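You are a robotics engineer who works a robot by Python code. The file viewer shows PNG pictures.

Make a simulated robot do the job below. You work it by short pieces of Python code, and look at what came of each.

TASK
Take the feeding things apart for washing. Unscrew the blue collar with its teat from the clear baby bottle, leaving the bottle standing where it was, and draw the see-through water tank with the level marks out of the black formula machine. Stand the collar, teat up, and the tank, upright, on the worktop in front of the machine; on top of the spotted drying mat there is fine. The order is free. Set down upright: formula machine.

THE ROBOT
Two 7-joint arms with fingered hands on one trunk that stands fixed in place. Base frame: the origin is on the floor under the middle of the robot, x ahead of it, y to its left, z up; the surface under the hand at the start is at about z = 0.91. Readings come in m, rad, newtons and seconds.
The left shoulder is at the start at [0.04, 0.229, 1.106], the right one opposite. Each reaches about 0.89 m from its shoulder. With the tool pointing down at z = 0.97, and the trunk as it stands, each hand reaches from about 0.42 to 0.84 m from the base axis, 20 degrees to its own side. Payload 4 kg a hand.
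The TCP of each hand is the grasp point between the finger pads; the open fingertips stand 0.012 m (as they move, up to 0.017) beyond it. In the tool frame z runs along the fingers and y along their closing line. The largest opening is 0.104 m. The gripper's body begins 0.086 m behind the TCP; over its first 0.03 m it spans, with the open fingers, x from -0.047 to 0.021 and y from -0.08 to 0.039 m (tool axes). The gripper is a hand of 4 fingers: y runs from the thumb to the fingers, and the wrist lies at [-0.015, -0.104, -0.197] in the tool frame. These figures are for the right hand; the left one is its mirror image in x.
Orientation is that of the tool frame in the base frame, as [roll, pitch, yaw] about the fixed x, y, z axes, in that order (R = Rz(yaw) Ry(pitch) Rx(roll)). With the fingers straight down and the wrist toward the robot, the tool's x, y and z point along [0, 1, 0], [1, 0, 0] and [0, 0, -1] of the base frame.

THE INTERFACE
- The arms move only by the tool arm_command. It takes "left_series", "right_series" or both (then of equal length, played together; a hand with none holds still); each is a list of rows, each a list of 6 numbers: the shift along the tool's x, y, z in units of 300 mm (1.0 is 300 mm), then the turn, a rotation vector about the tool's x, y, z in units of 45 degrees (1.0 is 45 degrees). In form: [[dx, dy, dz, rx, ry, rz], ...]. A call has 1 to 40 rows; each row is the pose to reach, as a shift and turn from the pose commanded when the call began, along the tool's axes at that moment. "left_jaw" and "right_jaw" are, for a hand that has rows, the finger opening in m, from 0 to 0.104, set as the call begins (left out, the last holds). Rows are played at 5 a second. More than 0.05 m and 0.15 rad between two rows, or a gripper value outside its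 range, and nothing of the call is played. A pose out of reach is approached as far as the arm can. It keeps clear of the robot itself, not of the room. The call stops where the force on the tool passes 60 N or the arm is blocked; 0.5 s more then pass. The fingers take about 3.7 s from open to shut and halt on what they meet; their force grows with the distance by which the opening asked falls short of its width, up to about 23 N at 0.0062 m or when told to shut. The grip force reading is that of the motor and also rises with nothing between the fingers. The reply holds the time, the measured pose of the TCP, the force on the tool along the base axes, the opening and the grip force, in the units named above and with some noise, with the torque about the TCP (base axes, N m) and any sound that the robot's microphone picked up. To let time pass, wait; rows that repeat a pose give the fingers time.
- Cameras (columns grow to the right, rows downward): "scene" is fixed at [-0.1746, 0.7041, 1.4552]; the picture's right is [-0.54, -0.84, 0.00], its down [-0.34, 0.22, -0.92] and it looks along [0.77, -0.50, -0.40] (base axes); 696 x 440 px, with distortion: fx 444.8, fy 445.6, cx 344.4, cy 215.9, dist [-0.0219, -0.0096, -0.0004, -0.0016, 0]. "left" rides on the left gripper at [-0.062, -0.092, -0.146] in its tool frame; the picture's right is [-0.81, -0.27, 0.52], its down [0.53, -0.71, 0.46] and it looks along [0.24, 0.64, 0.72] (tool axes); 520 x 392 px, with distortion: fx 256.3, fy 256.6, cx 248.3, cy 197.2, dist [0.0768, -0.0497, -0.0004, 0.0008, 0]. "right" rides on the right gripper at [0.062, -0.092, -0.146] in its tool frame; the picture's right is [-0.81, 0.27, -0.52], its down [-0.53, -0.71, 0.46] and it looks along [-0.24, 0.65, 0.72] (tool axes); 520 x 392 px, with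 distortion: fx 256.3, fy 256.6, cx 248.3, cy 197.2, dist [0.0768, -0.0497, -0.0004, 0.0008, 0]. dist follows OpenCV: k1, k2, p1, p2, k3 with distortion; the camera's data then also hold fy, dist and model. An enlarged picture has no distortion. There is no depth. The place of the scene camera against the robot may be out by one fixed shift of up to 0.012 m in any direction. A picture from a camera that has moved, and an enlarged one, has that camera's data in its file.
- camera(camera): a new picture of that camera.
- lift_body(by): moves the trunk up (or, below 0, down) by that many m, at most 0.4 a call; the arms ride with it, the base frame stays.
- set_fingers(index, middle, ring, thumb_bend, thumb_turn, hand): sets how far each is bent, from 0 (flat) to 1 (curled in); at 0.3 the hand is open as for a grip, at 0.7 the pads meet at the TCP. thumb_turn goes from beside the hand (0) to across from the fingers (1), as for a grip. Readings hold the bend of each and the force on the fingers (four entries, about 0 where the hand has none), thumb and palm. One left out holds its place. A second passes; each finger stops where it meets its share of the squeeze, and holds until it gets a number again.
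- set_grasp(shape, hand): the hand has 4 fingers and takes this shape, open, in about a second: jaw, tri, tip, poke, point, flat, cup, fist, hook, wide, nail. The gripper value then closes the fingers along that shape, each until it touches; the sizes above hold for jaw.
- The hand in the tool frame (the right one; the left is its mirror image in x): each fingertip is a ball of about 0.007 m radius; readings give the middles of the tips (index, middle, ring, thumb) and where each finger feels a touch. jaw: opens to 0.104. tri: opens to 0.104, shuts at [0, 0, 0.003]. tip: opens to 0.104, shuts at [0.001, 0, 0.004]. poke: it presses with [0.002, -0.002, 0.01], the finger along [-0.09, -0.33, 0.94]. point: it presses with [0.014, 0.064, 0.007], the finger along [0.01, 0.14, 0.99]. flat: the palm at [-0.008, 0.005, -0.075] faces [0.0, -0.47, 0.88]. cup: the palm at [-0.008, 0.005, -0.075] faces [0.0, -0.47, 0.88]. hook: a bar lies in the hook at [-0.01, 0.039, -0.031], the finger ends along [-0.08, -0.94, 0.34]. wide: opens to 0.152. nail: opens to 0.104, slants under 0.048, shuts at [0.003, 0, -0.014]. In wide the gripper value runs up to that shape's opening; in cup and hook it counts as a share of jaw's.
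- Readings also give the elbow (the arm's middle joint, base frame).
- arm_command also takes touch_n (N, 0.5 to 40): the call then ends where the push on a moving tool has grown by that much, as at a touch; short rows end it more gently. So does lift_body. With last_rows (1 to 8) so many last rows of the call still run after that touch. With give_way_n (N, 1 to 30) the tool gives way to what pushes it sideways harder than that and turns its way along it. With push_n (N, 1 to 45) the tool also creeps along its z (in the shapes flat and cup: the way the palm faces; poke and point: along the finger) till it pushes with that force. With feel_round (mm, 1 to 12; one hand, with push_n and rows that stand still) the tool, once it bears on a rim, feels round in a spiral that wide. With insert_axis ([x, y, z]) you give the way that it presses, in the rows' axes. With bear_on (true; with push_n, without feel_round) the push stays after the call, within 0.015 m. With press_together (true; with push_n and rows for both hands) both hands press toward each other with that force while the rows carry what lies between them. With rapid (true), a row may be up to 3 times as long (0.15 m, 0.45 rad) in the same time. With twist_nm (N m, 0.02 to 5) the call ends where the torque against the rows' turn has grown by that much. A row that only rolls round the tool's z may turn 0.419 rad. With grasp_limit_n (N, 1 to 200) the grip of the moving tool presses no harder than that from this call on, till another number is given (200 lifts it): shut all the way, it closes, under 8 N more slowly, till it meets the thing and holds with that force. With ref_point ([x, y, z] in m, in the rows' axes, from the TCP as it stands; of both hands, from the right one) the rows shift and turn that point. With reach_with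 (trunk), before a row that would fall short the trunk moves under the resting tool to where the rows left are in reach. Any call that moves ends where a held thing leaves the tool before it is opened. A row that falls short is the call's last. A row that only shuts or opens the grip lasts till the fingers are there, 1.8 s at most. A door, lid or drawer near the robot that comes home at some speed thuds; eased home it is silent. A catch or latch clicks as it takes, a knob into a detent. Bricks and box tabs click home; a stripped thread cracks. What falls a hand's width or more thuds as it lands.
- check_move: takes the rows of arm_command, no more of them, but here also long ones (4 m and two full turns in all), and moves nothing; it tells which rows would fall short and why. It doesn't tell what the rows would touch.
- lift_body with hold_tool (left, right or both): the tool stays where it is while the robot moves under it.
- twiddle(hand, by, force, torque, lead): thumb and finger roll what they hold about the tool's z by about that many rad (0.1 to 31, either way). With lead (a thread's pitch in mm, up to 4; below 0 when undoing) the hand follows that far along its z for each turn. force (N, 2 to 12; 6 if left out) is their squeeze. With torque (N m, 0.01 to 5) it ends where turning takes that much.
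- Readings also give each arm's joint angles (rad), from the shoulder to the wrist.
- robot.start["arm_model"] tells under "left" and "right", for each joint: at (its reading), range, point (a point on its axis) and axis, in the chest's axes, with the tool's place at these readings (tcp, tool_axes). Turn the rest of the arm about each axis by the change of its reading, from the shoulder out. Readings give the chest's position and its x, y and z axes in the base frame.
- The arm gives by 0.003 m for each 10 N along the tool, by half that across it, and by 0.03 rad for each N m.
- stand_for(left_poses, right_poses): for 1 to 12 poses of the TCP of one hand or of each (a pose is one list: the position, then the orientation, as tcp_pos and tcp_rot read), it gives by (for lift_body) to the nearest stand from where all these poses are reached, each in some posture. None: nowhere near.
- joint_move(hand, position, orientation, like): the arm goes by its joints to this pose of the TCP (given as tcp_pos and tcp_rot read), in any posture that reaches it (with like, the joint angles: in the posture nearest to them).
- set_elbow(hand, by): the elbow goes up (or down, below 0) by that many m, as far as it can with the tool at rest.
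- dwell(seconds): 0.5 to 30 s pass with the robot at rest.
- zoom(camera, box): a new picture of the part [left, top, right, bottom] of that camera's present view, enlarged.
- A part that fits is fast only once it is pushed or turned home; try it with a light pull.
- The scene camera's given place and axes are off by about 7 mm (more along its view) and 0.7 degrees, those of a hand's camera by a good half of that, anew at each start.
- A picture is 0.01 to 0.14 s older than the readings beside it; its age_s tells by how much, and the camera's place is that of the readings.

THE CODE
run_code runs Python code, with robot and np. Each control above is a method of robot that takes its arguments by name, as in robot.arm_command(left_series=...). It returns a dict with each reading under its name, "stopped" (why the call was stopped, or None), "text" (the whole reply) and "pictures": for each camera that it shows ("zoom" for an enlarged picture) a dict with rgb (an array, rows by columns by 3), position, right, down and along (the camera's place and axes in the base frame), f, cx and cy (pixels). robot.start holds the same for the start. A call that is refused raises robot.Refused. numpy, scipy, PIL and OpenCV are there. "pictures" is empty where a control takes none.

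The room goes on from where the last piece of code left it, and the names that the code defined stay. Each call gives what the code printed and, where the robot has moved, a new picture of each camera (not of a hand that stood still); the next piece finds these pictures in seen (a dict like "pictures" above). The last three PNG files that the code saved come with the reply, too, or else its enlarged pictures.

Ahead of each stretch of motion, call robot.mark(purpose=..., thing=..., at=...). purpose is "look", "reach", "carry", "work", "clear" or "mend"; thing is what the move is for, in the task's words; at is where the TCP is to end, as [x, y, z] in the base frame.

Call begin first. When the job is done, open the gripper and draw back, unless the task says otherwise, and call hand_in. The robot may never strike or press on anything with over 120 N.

Request:
begin()

```text
The code runs in /workdir/runs/start0.
clock: 0.0
left_tcp_pos: [0.4961, 0.3858, 1.3595]
left_tcp_rot: [-3.141, -0.001, 1.571]
left_contact_force: [0.6, -0.4, -0.4]
left_ft_torque: [-0.04, -0.03, -0.02]
left_gripper_width: 0.1037
left_gripper_force: 0.1
left_shape: jaw
left_bend: [0.3, 0.3, 0.3, 0.3, 0.97]
left_finger forces: [0.1, 0.1, 0.0, 0.0, 0.0, 0.1]
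left_fingertips: [[-0.0056, 0.0582, 0.0034], [0.0113, 0.0591, 0.0037], [0.0283, 0.0604, 0.0002], [0.0003, -0.0593, 0.0023]]
left_joint angles: [-0.253, 2.403, 0.834, 1.147, 2.1, -1.552, 0.223]
left_elbow: [0.1237, 0.4459, 1.3592]
right_tcp_pos: [0.3839, -0.0072, 1.4101]
right_tcp_rot: [-3.14, -0.001, 1.57]
right_contact_force: [-0.3, 0.1, -0.6]
right_ft_torque: [0.03, -0.01, 0.0]
right_gripper_width: 0.1038
right_gripper_force: 0.1
right_shape: jaw
right_bend: [0.3, 0.3, 0.3, 0.3, 0.97]
right_finger forces: [0.0, 0.1, 0.0, 0.0, 0.1, 0.0]
right_fingertips: [[0.0066, 0.0583, 0.0029], [-0.0102, 0.0589, 0.0042], [-0.028, 0.0595, 0.0003], [-0.0003, -0.0589, 0.0019]]
right_joint angles: [2.566, 0.161, -1.264, 1.148, 1.747, -2.026, 1.082]
right_elbow: [0.2187, -0.2579, 1.4]
trunk travel left (down, up): [-0.312, 0.195]
chest position: [0.0155, 0.002, 1.1056]
chest axes: [[0.9999, -0.0002, -0.0134], [0.0002, 1.0, 0.0], [0.0134, 0.0, 0.9999]]
at 0 s; pictures: scene, right, left
```

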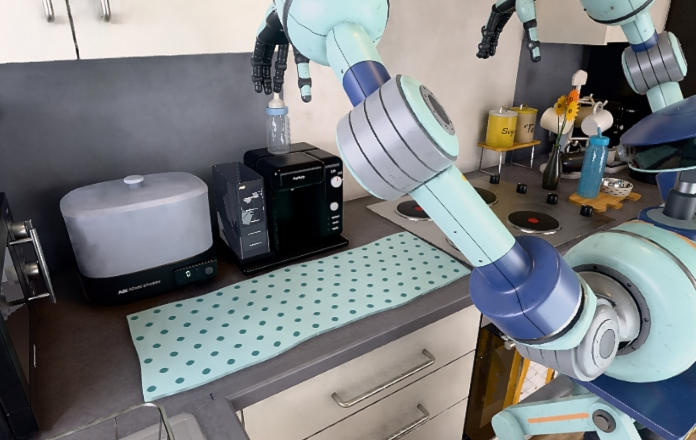

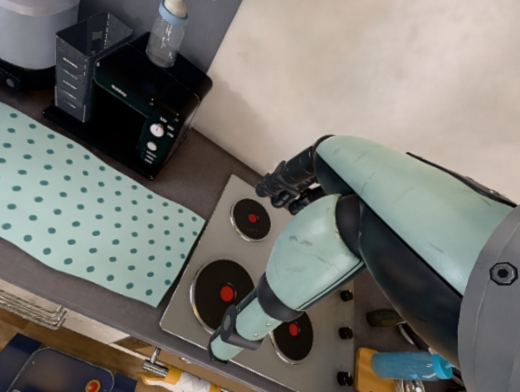

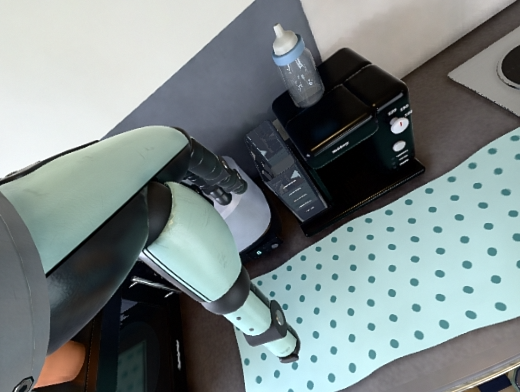

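```python
import json
print(robot.start.keys())
print(robot.start['arm_model'])
for k,v in robot.start['pictures'].items():
    print(k,{a:b for a,b in v.items() if a!='rgb'})
z1=robot.zoom(camera='scene',box=[190,80,370,290])
z2=robot.zoom(camera='left',box=[230,10,440,240])
z3=robot.zoom(camera='right',box=[30,0,230,190])
for z in (z1,z2,z3):
    v=z['pictures']['zoom']; print({a:b for a,b in v.items() if a!='rgb'},v['rgb'].shape)
```

```text
dict_keys(['stopped', 'text', 'clock', 'left_tcp_pos', 'left_tcp_rot', 'left_contact_force', 'left_ft_torque', 'left_gripper_width', 'left_gripper_force', 'left_shape', 'left_bend', 'left_finger forces', 'left_fingertips', 'left_joint angles', 'left_elbow', 'right_tcp_pos', 'right_tcp_rot', 'right_contact_force', 'right_ft_torque', 'right_gripper_width', 'right_gripper_force', 'right_shape', 'right_bend', 'right_finger forces', 'right_fingertips', 'right_joint angles', 'right_elbow', 'trunk travel left (down, up)', 'chest position', 'chest axes', 'pictures', 'arm_model'])
{'left': {'at': [-0.25272, 2.40332, 0.83427, 1.14616, 2.10015, -1.55142, 0.22393], 'range': [[-1.15192, 2.96706], [-0.40143, 2.56563], [-2.56563, 2.56563], [0.03491, 2.51327], [-2.86234, 2.86234], [-2.00713, 2.00713], [-3.00197, 3.00197]], 'point': [[0.0252, 0.1579, 0.0007], [0.0252, 0.2289, 0.0007], [0.0433, 0.2984, 0.075], [0.1091, 0.444, 0.2582], [0.1825, 0.4472, 0.3338], [0.3486, 0.3995, 0.4608], [0.3829, 0.3996, 0.4178]], 'axis': [[0.0, -1.0, 0.0], [0.9715, 0.0, -0.2371], [-0.1754, -0.673, -0.7186], [0.6125, 0.4969, -0.6148], [-0.7746, 0.222, -0.5922], [-0.1731, -0.975, -0.1391], [-0.6232, -0.0009, 0.782]], 'slides': [False, False, False, False, False, False, False], 'tcp': [0.4584, 0.3847, 0.2665], 'tool_axes': [[-0.0005, 1.0, 0.0007], [0.9996, 0.0005, 0.0271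], [0.0271, 0.0007, -0.9996]]}, 'right': {'at': [2.56546, 0.16109, -1.26379, 1.14843, 1.74742, -2.02615, 1.08123], 'range': [[-1.15192, 2.96706], [-0.40143, 2.56563], [-2.56563, 2.56563], [0.03491, 2.51327], [-2.86234, 2.86234], [-2.00713, 2.00713], [-3.00197, 3.00197]], 'point': [[0.0252, -0.158, 0.0007], [0.0252, -0.2289, 0.0007], [0.0796, -0.2455, 0.087], [0.2013, -0.2556, 0.2972], [0.2239, -0.1918, 0.378], [0.2361, -0.0218, 0.5083], [0.2704, -0.0218, 0.4653]], 'axis': [[0.0, -1.0, 0.0], [0.8458, 0.0, -0.5335], [0.5266, -0.1604, 0.8348], [-0.8321, -0.2983, 0.4676], [0.0571, 0.7924, 0.6073], [0.6893, -0.4713, 0.5502], [0.6235, -0.0007, -0.7818]], 'slides': [False, False, False, False, False, False, False], 'tcp': [0.346, -0.0069, 0.314], 'tool_axes': [[0.0014, 1.0, 0.0002], [0.9996, -0.0014, 0.0275], [0.0275, 0.0002, -0.9996]]}}
scene {'position': array([-0.1746,  0.7041,  1.4552]), 'right': array([-0.5444, -0.8388,  0.    ]), 'down': array([-0.335 ,  0.2174, -0.9168]), 'along': array([ 0.769 , -0.4991, -0.3994]), 'f': 444.8, 'cx': 344.4, 'cy': 215.9, 'fy': 445.6, 'dist': array([-0.0219, -0.0096, -0.0004, -0.0016,  0.    ]), 'model': 'radial', 'age_s': 0.117}
right {'position': array([0.2919, 0.0556, 1.5561]), 'right': array([ 0.2735, -0.811 ,  0.5171]), 'down': array([-0.7128, -0.532 , -0.4571]), 'along': array([ 0.6458, -0.2435, -0.7236]), 'f': 256.3, 'cx': 248.3, 'cy': 197.2, 'fy': 256.6, 'dist': array([ 0.0768, -0.0497, -0.0004,  0.0008,  0.    ]), 'model': 'radial', 'age_s': 0.047}
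left {'position': array([0.4011, 0.3228, 1.5053]), 'right': array([-0.2752, -0.8094, -0.5187]), 'down': array([-0.7128,  0.5339, -0.4549]), 'along': array([ 0.6451,  0.2446, -0.7239]), 'f': 256.3, 'cx': 248.3, 'cy': 197.2, 'fy': 256.6, 'dist': array([ 0.0768, -0.0497, -0.0004,  0.0008,  0.    ]), 'model': 'radial', 'age_s': 0.023}
{'position': array([-0.1746,  0.7041,  1.4552]), 'right': array([-0.5444, -0.8388,  0.    ]), 'down': array([-0.335 ,  0.2174, -0.9168]), 'along': array([ 0.769 , -0.4991, -0.3994]), 'f': 932.1, 'cx': 483.2, 'cy': 285.1, 'age_s': 0.117} (441, 696, 3)
{'position': array([0.4011, 0.3228, 1.5053]), 'right': array([-0.2752, -0.8094, -0.5187]), 'down': array([-0.7128,  0.5339, -0.4549]), 'along': array([ 0.6451,  0.2446, -0.7239]), 'f': 446.7, 'cx': 113.5, 'cy': 317.2, 'age_s': 0.023} (392, 520, 3)
{'position': array([0.2919, 0.0556, 1.5561]), 'right': array([ 0.2735, -0.811 ,  0.5171]), 'down': array([-0.7128, -0.532 , -0.4571]), 'along': array([ 0.6458, -0.2435, -0.7236]), 'f': 537.4, 'cx': 504.1, 'cy': 406.0, 'age_s': 0.047} (392, 520, 3)
at 0 s; pictures: 002_zoom.png, 003_zoom.png, 004_zoom.png
```

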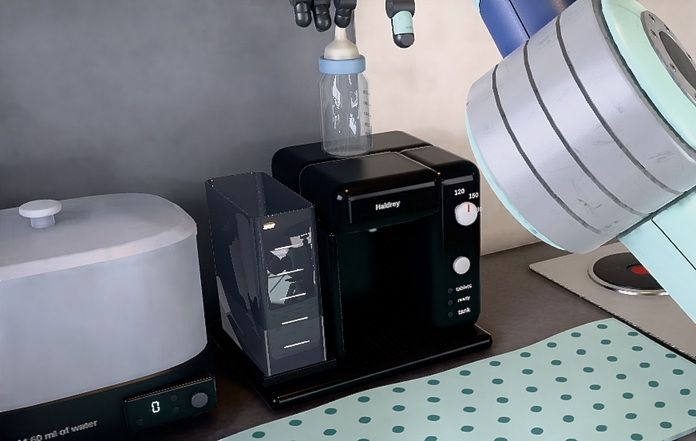

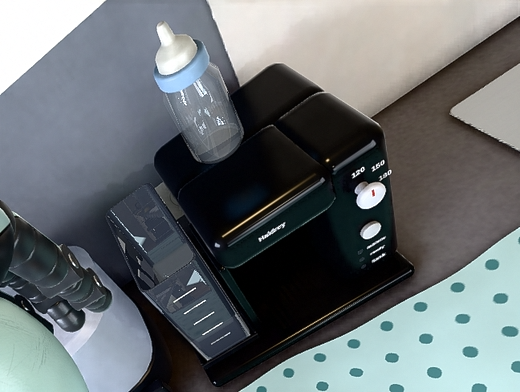

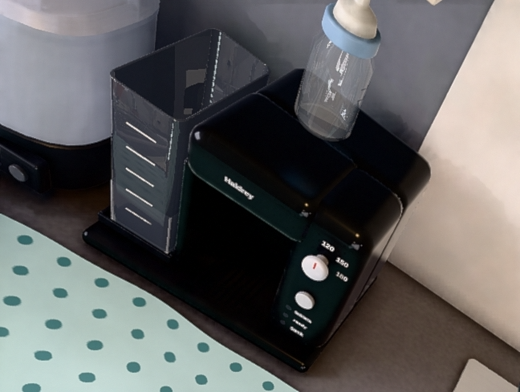

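```python
import cv2
from PIL import Image
from scipy.spatial.transform import Rotation as Rot
def ray(p,u,v):
    if 'dist' in p and p.get('dist') is not None:
        K=np.array([[p['f'],0,p['cx']],[0,p.get('fy',p['f']),p['cy']],[0,0,1]])
        x,y=cv2.undistortPoints(np.array([[[u,v]]],float),K,np.array(p['dist']))[0,0]
    else:
        x=(u-p['cx'])/p['f']; y=(v-p['cy'])/p.get('fy',p['f'])
    d=np.array(p['along'])+x*np.array(p['right'])+y*np.array(p['down'])
    return np.array(p['position']),d/np.linalg.norm(d)
def tri(*obs):
    A=np.zeros((3,3));b=np.zeros(3);rs=[]
    for p,u,v in obs:
        o,d=ray(p,u,v);M=np.eye(3)-np.outer(d,d);A+=M;b+=M@o;rs.append((o,d))
    X=np.linalg.solve(A,b)
    return X.round(4),[round(float(np.linalg.norm(np.cross(X-o,d))),4) for o,d in rs]
def onz(p,u,v,z):
    o,d=ray(p,u,v);return (o+d*(z-o[2])/d[2]).round(4)
def proj(p,X):
    X=np.atleast_2d(X)-np.array(p['position'])
    c=np.stack([X@np.array(p['right']),X@np.array(p['down']),X@np.array(p['along'])],1)
    if p.get('dist') is not None:
        K=np.array([[p['f'],0,p['cx']],[0,p.get('fy',p['f']),p['cy']],[0,0,1]])
        return cv2.projectPoints(c,np.zeros(3),np.zeros(3),K,np.array(p['dist']))[0][:,0]
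    return np.stack([p['cx']+p['f']*c[:,0]/c[:,2],p['cy']+p['f']*c[:,1]/c[:,2]],1)
def zoom(cam,box): return robot.zoom(camera=cam,box=box)['pictures']['zoom']
def save(p,name,gamma=1.0,s=2,grid=0):
    im=(255*(p['rgb']/255.)**gamma).astype(np.uint8)
    im=cv2.resize(im,None,fx=s,fy=s,interpolation=cv2.INTER_CUBIC)
    Image.fromarray(im).save(name)
S0=robot.start['pictures']
Z1,Z2,Z3=[z['pictures']['zoom'] for z in (z1,z2,z3)]
ts=zoom('scene',[200,150,290,280]); tl=zoom('left',[235,110,345,235]); tr=zoom('right',[35,5,145,130])
save(ts,'a.png',0.55);save(tl,'b.png',0.55);save(tr,'c.png',0.55)
```

```text
at 0 s; pictures: a.png, b.png, c.png
```

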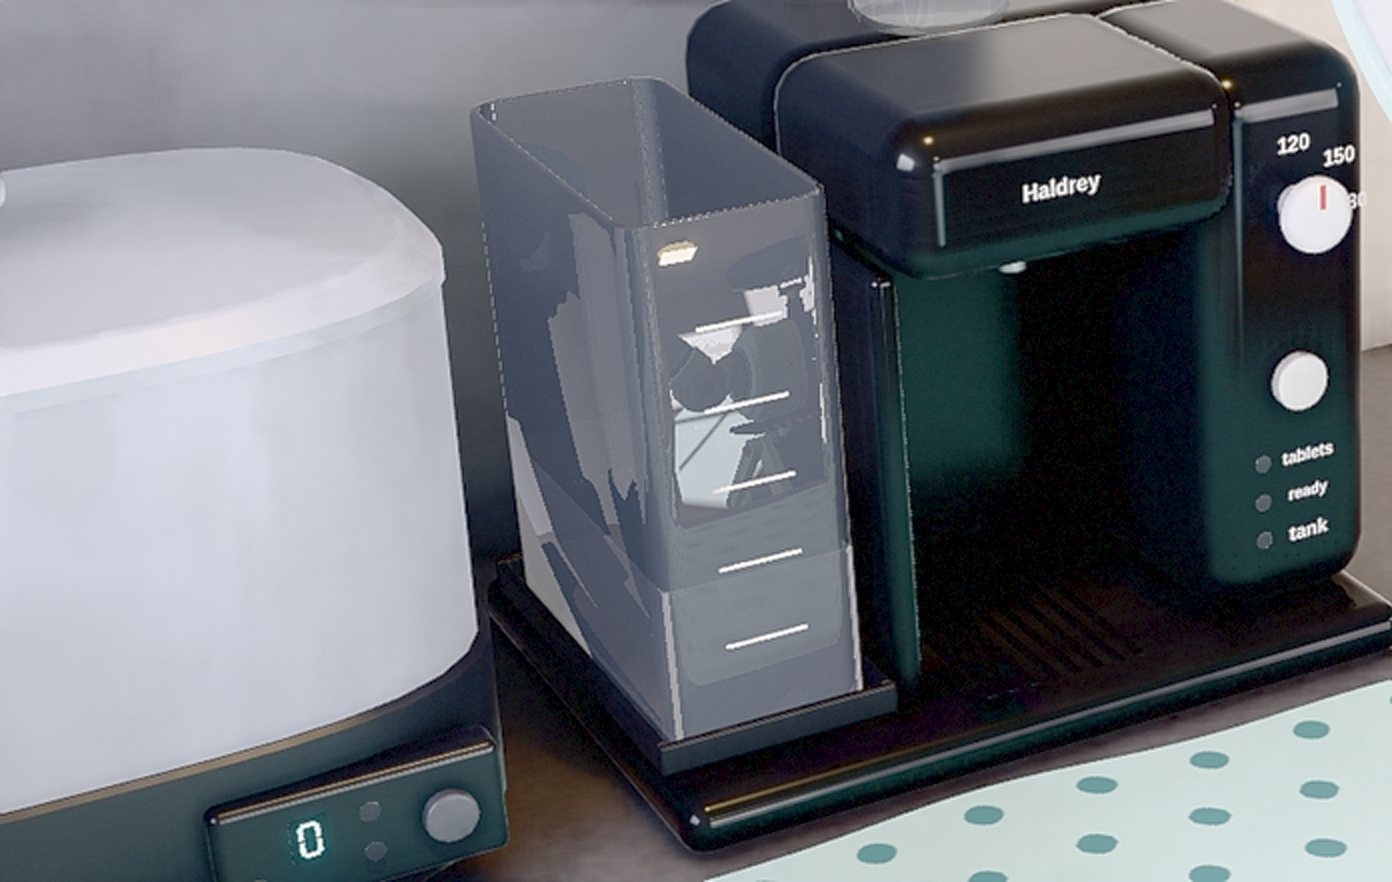

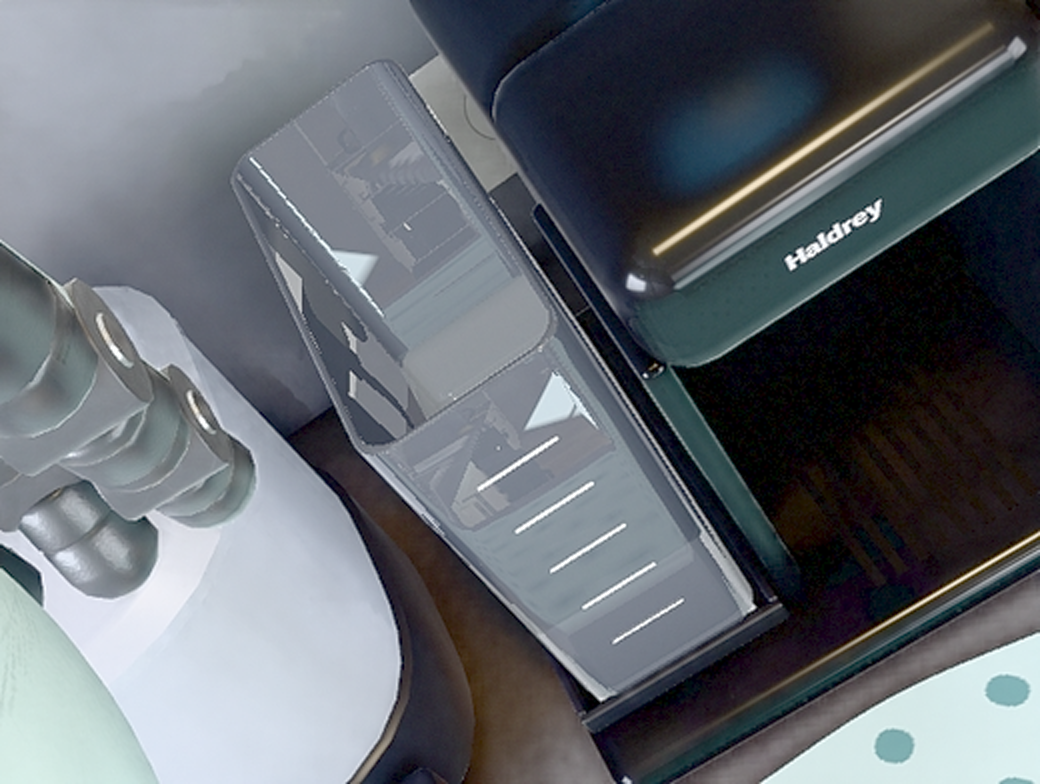

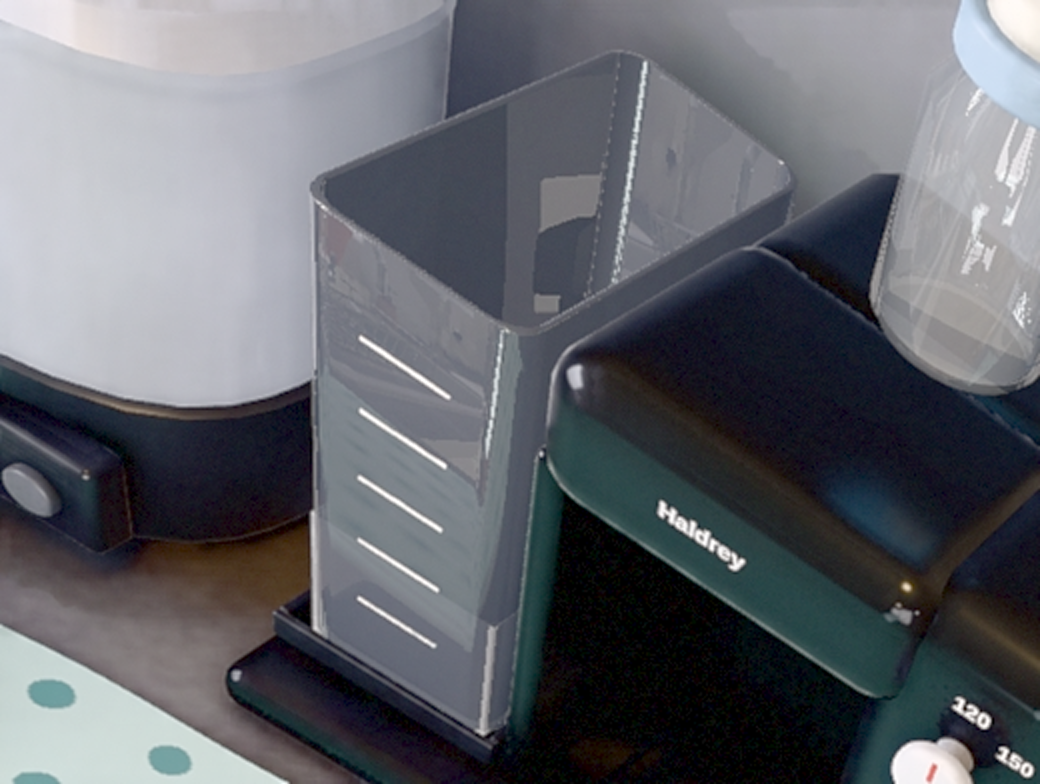

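```python
def h(p,u,v): return (p,(u+.5)/2-.5,(v+.5)/2-.5)
pts={'m1L':[(696,331),(478,489),(360,337)],'m1R':[(781,314),(558,438),(450,398)],
'm5L':[(727,647),(613,642),(358,598)],'m5R':[(807,627),(683,600),(436,646)],
'm4L':[(720,571),(583,608),(358,539)],'m4R':[(801,551),(655,564),(438,590)],
'rimFL':[(662,748),(585,716),(274,612)],'rimFR':[(895,683),(781,603),(492,748)],
'topFL':[(635,228),(368,452),(314,190)],'topFR':[(822,190),(553,332),(525,332)],
'topBL':[(476,106),(234,170),(622,50)],'topBR':[(648,77),(385,60),(794,180)]}
for k,(a,b,c) in pts.items():
    print(k,tri(h(ts,*a),h(tl,*b),h(tr,*c)),tri(h(tl,*b),h(tr,*c)))
bs=zoom('scene',[245,85,315,165]); bl=zoom('left',[255,15,345,115]); br=zoom('right',[130,0,205,75])
save(bs,'a.png',0.8);save(bl,'b.png',0.8);save(br,'c.png',0.8)
```

```text
m1L (array([0.7394, 0.3842, 1.0917]), [0.0053, 0.0017, 0.0061]) (array([0.7364, 0.3836, 1.0984]), [0.0034, 0.0034])
m1R (array([0.7398, 0.3536, 1.0911]), [0.0051, 0.0018, 0.0061]) (array([0.737 , 0.3533, 1.0975]), [0.0034, 0.0034])
m5L (array([0.7383, 0.3839, 0.9726]), [0.0045, 0.0025, 0.0063]) (array([0.7344, 0.3826, 0.9816]), [0.0039, 0.0039])
m5R (array([0.7391, 0.3535, 0.9718]), [0.0045, 0.0027, 0.0067]) (array([0.7348, 0.3525, 0.9813]), [0.0042, 0.0042])
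m4L (array([0.7384, 0.384 , 1.0025]), [0.0049, 0.0023, 0.0065]) (array([0.7344, 0.3827, 1.0114]), [0.0038, 0.0038])
m4R (array([0.7389, 0.3536, 1.002 ]), [0.0047, 0.0023, 0.0065]) (array([0.7348, 0.3527, 1.0109]), [0.0039, 0.0039])
rimFL (array([0.7331, 0.4122, 0.9437]), [0.0045, 0.0018, 0.0062]) (array([0.7263, 0.4087, 0.9577]), [0.0031, 0.0031])
rimFR (array([0.7329, 0.3242, 0.9433]), [0.0043, 0.0024, 0.0063]) (array([0.729 , 0.3237, 0.9526]), [0.0039, 0.0039])
topFL (array([0.7424, 0.4018, 1.1316]), [0.007, 0.0027, 0.0061]) (array([0.7435, 0.4036, 1.1345]), [0.0032, 0.0032])
topFR (array([0.7442, 0.3344, 1.1307]), [0.0057, 0.0028, 0.0065]) (array([0.7445, 0.3357, 1.1337]), [0.0041, 0.0041])
topBL (array([0.8996, 0.403 , 1.1331]), [0.0066, 0.0018, 0.0067]) (array([0.8983, 0.4037, 1.1376]), [0.0036, 0.0036])
topBR (array([0.9038, 0.3348, 1.1306]), [0.0049, 0.0019, 0.0059]) (array([0.9026, 0.3356, 1.134 ]), [0.0035, 0.0035])
at 0 s; pictures: a.png, b.png, c.png
```

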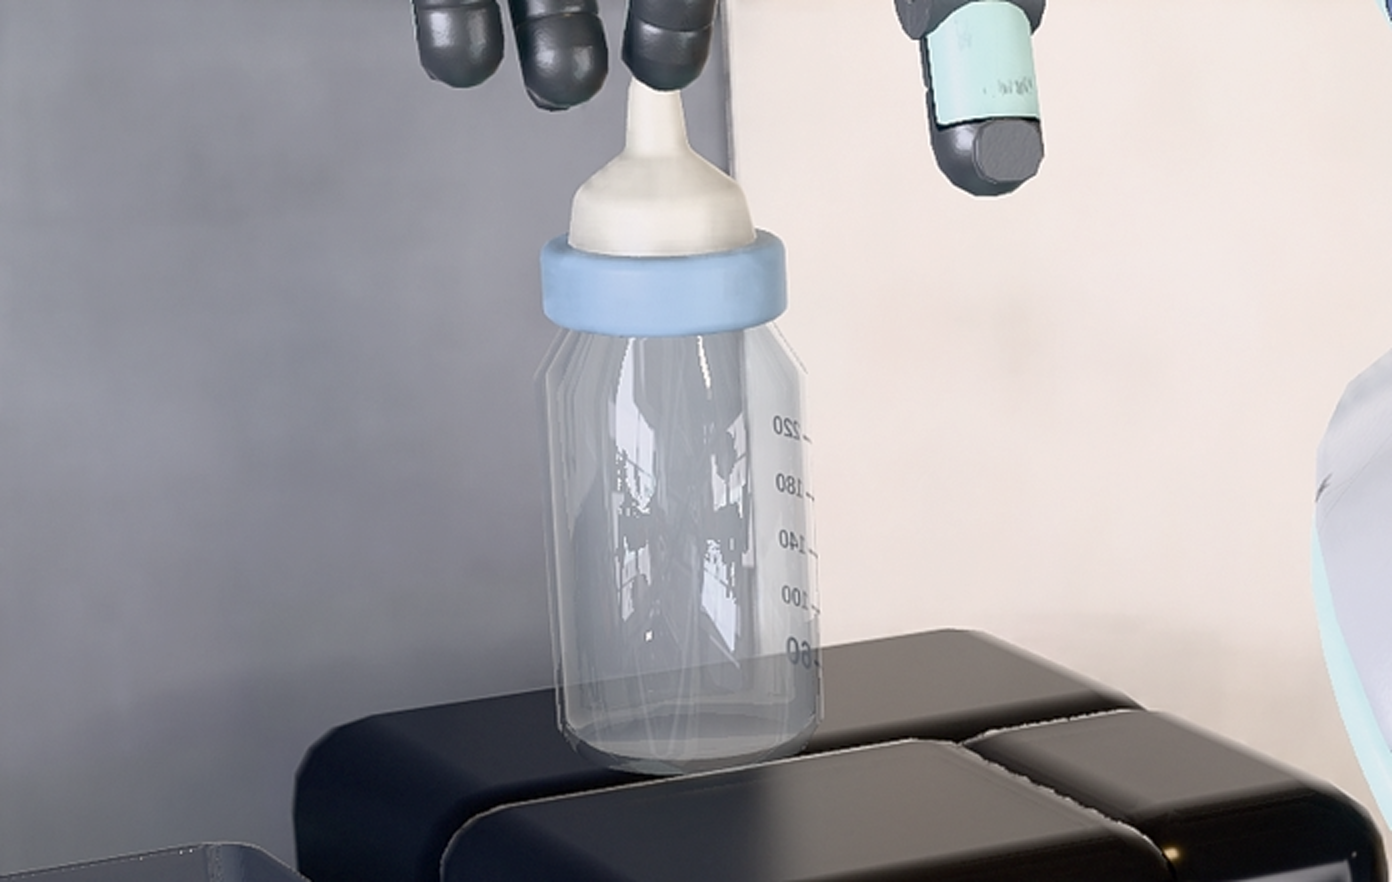

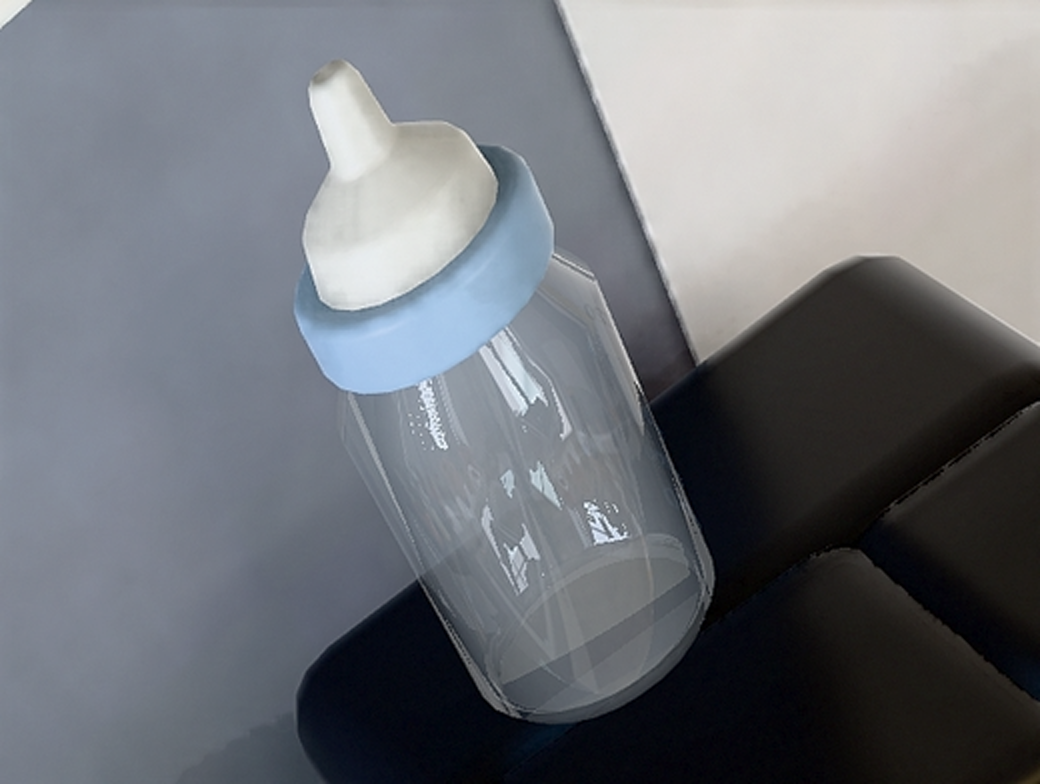

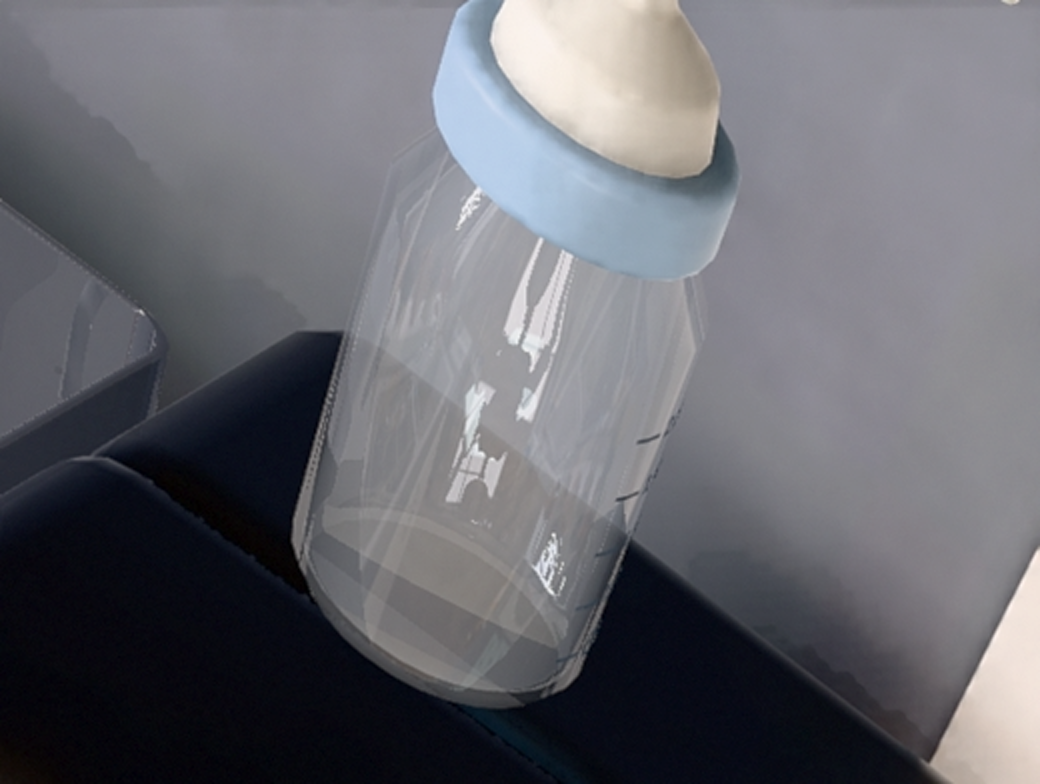

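```python
print('collar',tri(h(bs,664,282),h(bl,424,268),h(br,587,130)))
print('bottom',tri(h(bs,690,735),h(bl,598,630),h(br,440,600)))
def Rof(r,hand): return Rot.from_euler('xyz',r[hand+'_tcp_rot']).as_matrix()
def tips(r,hand): return np.array(r[hand+'_tcp_pos'])+np.array(r[hand+'_fingertips'])@Rof(r,hand).T
fl=zoom('scene',[240,50,330,115]); fr=zoom('scene',[465,10,555,75])
def overlay(p,Xs,name,gamma=1.0,s=2,r=None,lines=()):
    im=(255*(p['rgb']/255.)**gamma).astype(np.uint8)
    im=cv2.resize(im,None,fx=s,fy=s,interpolation=cv2.INTER_CUBIC)
    for X in Xs:
        u,v=(proj(p,X)[0]+.5)*s-.5
        rr=3 if r is None else int(s*p['f']*r/((X-p['position'])@p['along']))
        cv2.circle(im,(int(round(u)),int(round(v))),abs(rr),(255,0,0),1)
    for L in lines:
        q=((proj(p,np.array(L))+.5)*s-.5).round().astype(np.int32)
        cv2.polylines(im,[q],False,(255,60,0),1)
    Image.fromarray(im).save(name)
overlay(fl,tips(robot.start,'left'),'a.png',r=0.007);overlay(fr,tips(robot.start,'right'),'b.png',r=0.007)
save(S0['scene'],'c.png',0.7)
```

```text
collar (array([0.8498, 0.2421, 1.2611]), [0.0072, 0.0008, 0.0069])
bottom (array([0.851 , 0.2418, 1.1554]), [0.0062, 0.0011, 0.0069])
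at 0 s; pictures: a.png, b.png, c.png
```

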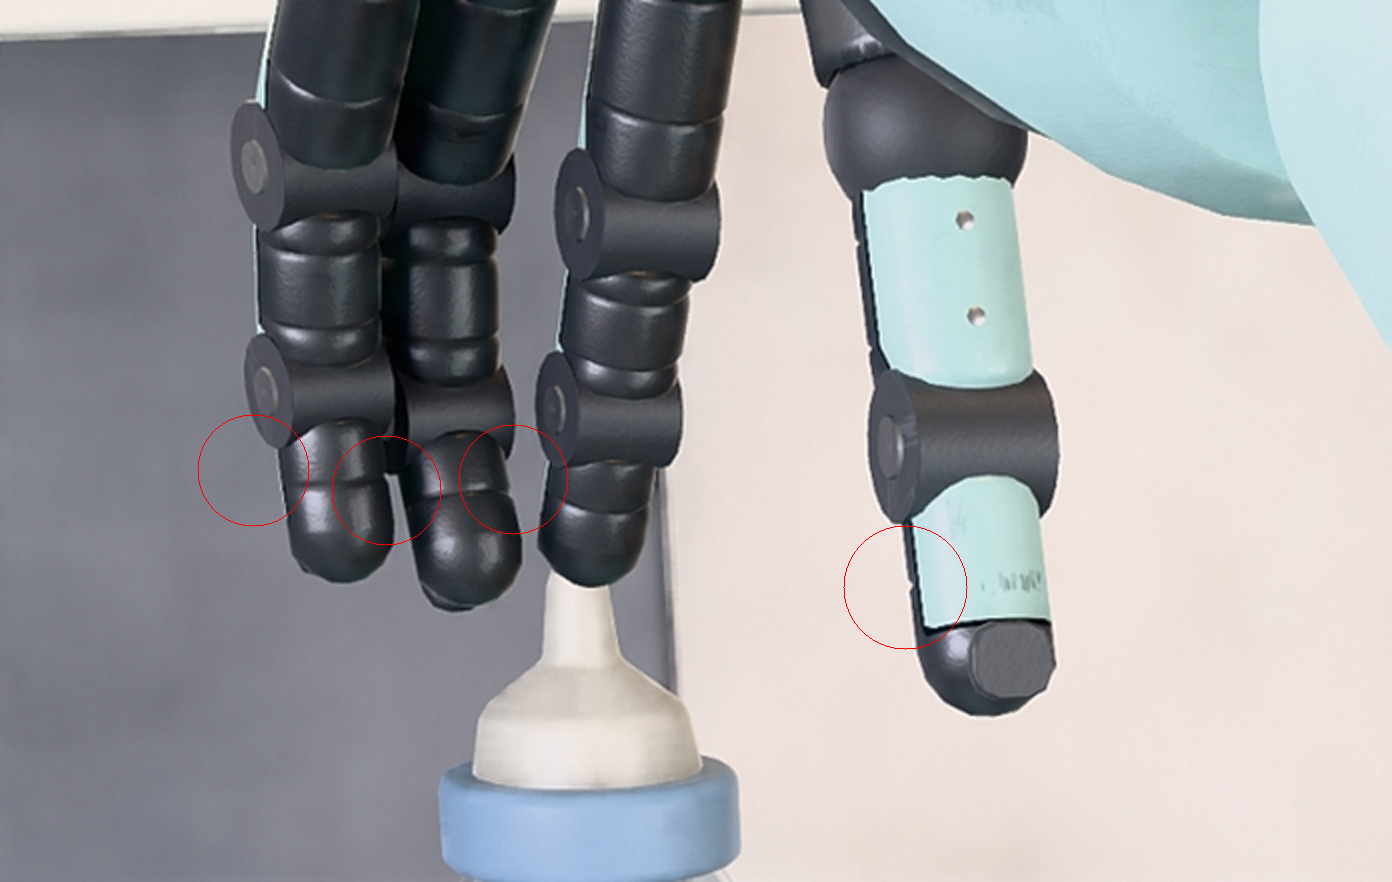

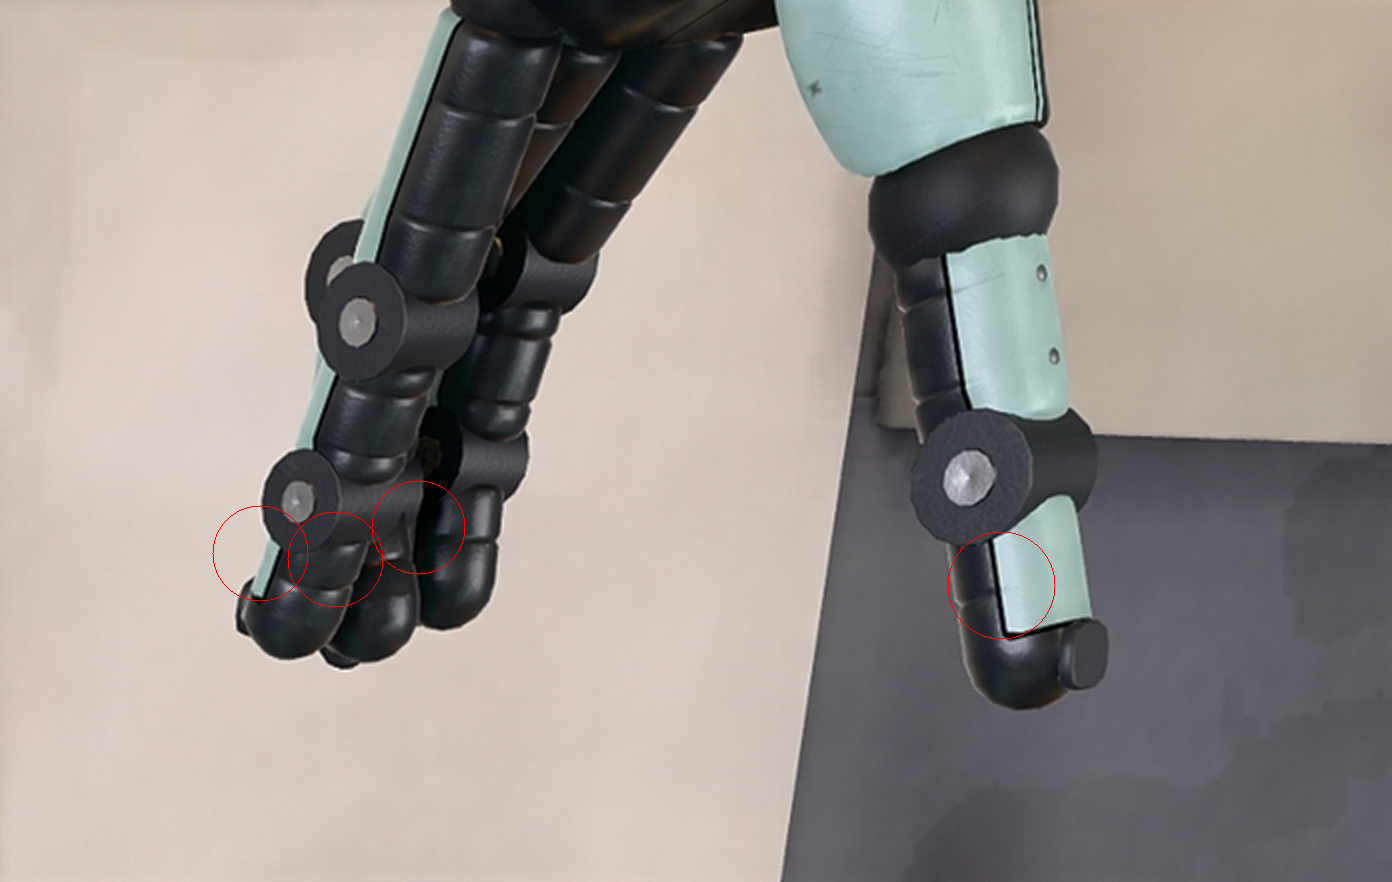

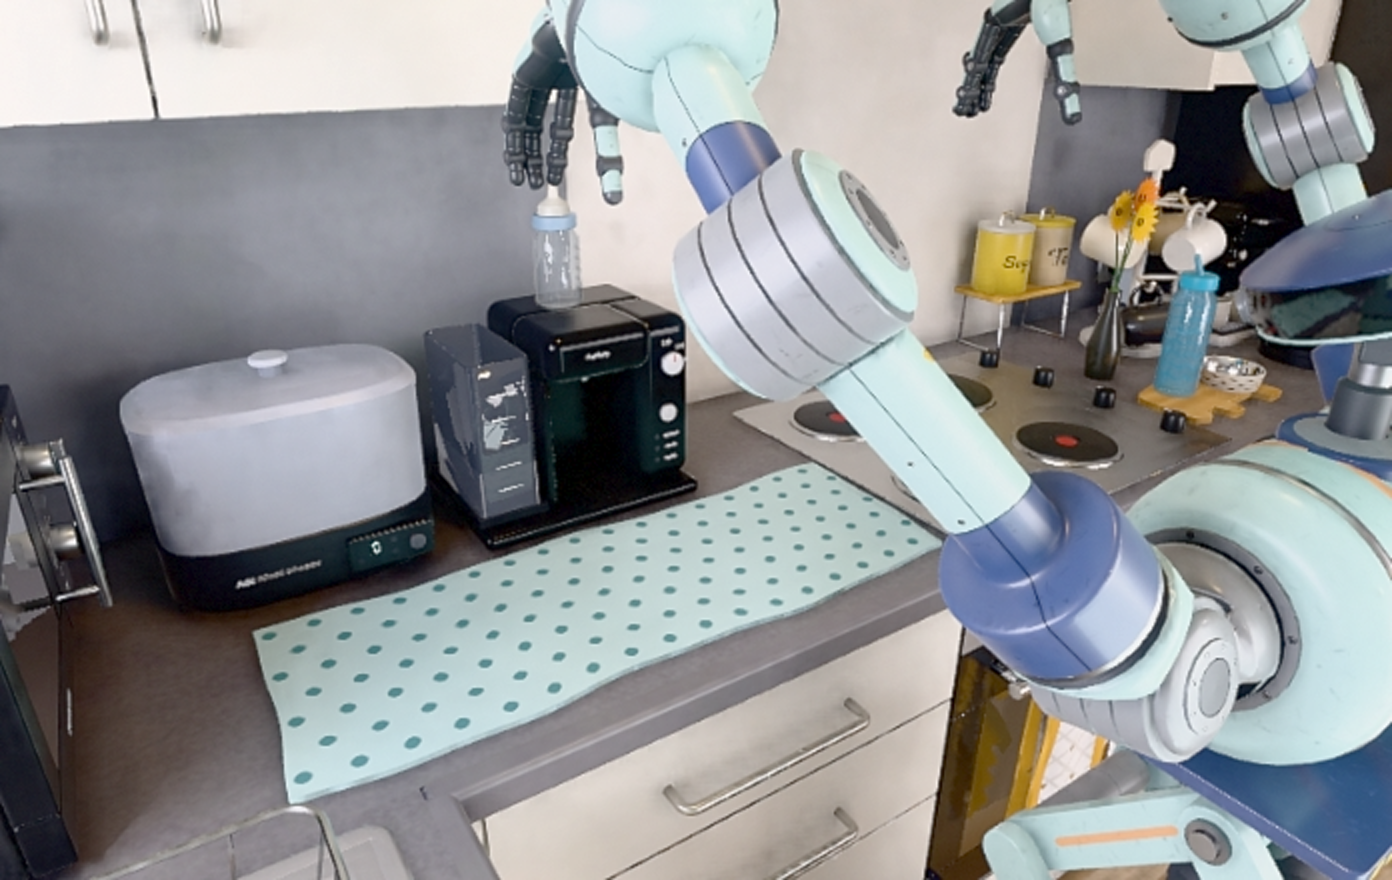

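```python
from scipy.optimize import least_squares
from scipy import ndimage as ndi
def dots(p):
    im=p['rgb'].astype(float); r=im[...,0]
    bg=ndi.grey_closing(ndi.gaussian_filter(r,0.7),size=(19,19)); g=ndi.grey_closing(im[...,1],size=(19,19))
    d=(bg-r)/np.maximum(bg,1)
    m=(d>0.3)&(im[...,1]>r+15)&(bg>110)
    lab,n=ndi.label(m); out=[]
    for i,sl in enumerate(ndi.find_objects(lab)):
        mm=lab==i+1; a=mm.sum()
        if a<5 or a>400: continue
        md=ndi.binary_dilation(mm,iterations=1); ring=ndi.binary_dilation(md,iterations=2)&~md
        if r[ring].min()<90: continue
        w=np.clip(d,0,1)*md; v,u=ndi.center_of_mass(w); out.append((u,v))
    return np.array(out)
D={k:dots(S0[k]) for k in S0}
W={k:np.array([onz(S0[k],u,v,0.913) for u,v in D[k]]) for k in D}
print({k:len(D[k]) for k in D})
im=np.full((700,1500,3),255,np.uint8)
for k,c in zip(('scene','left','right'),((255,0,0),(0,160,0),(0,0,255))):
    for X in W[k]: cv2.circle(im,(int((0.8-X[1])*1700),int((0.78-X[0])*1700)),4,c,-1)
Image.fromarray(im).save('a.png')
save(S0['left'],'b.png',0.8);save(S0['right'],'c.png',0.8)
```

```text
{'scene': 118, 'right': 69, 'left': 88}
at 0 s; pictures: a.png, b.png, c.png
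```

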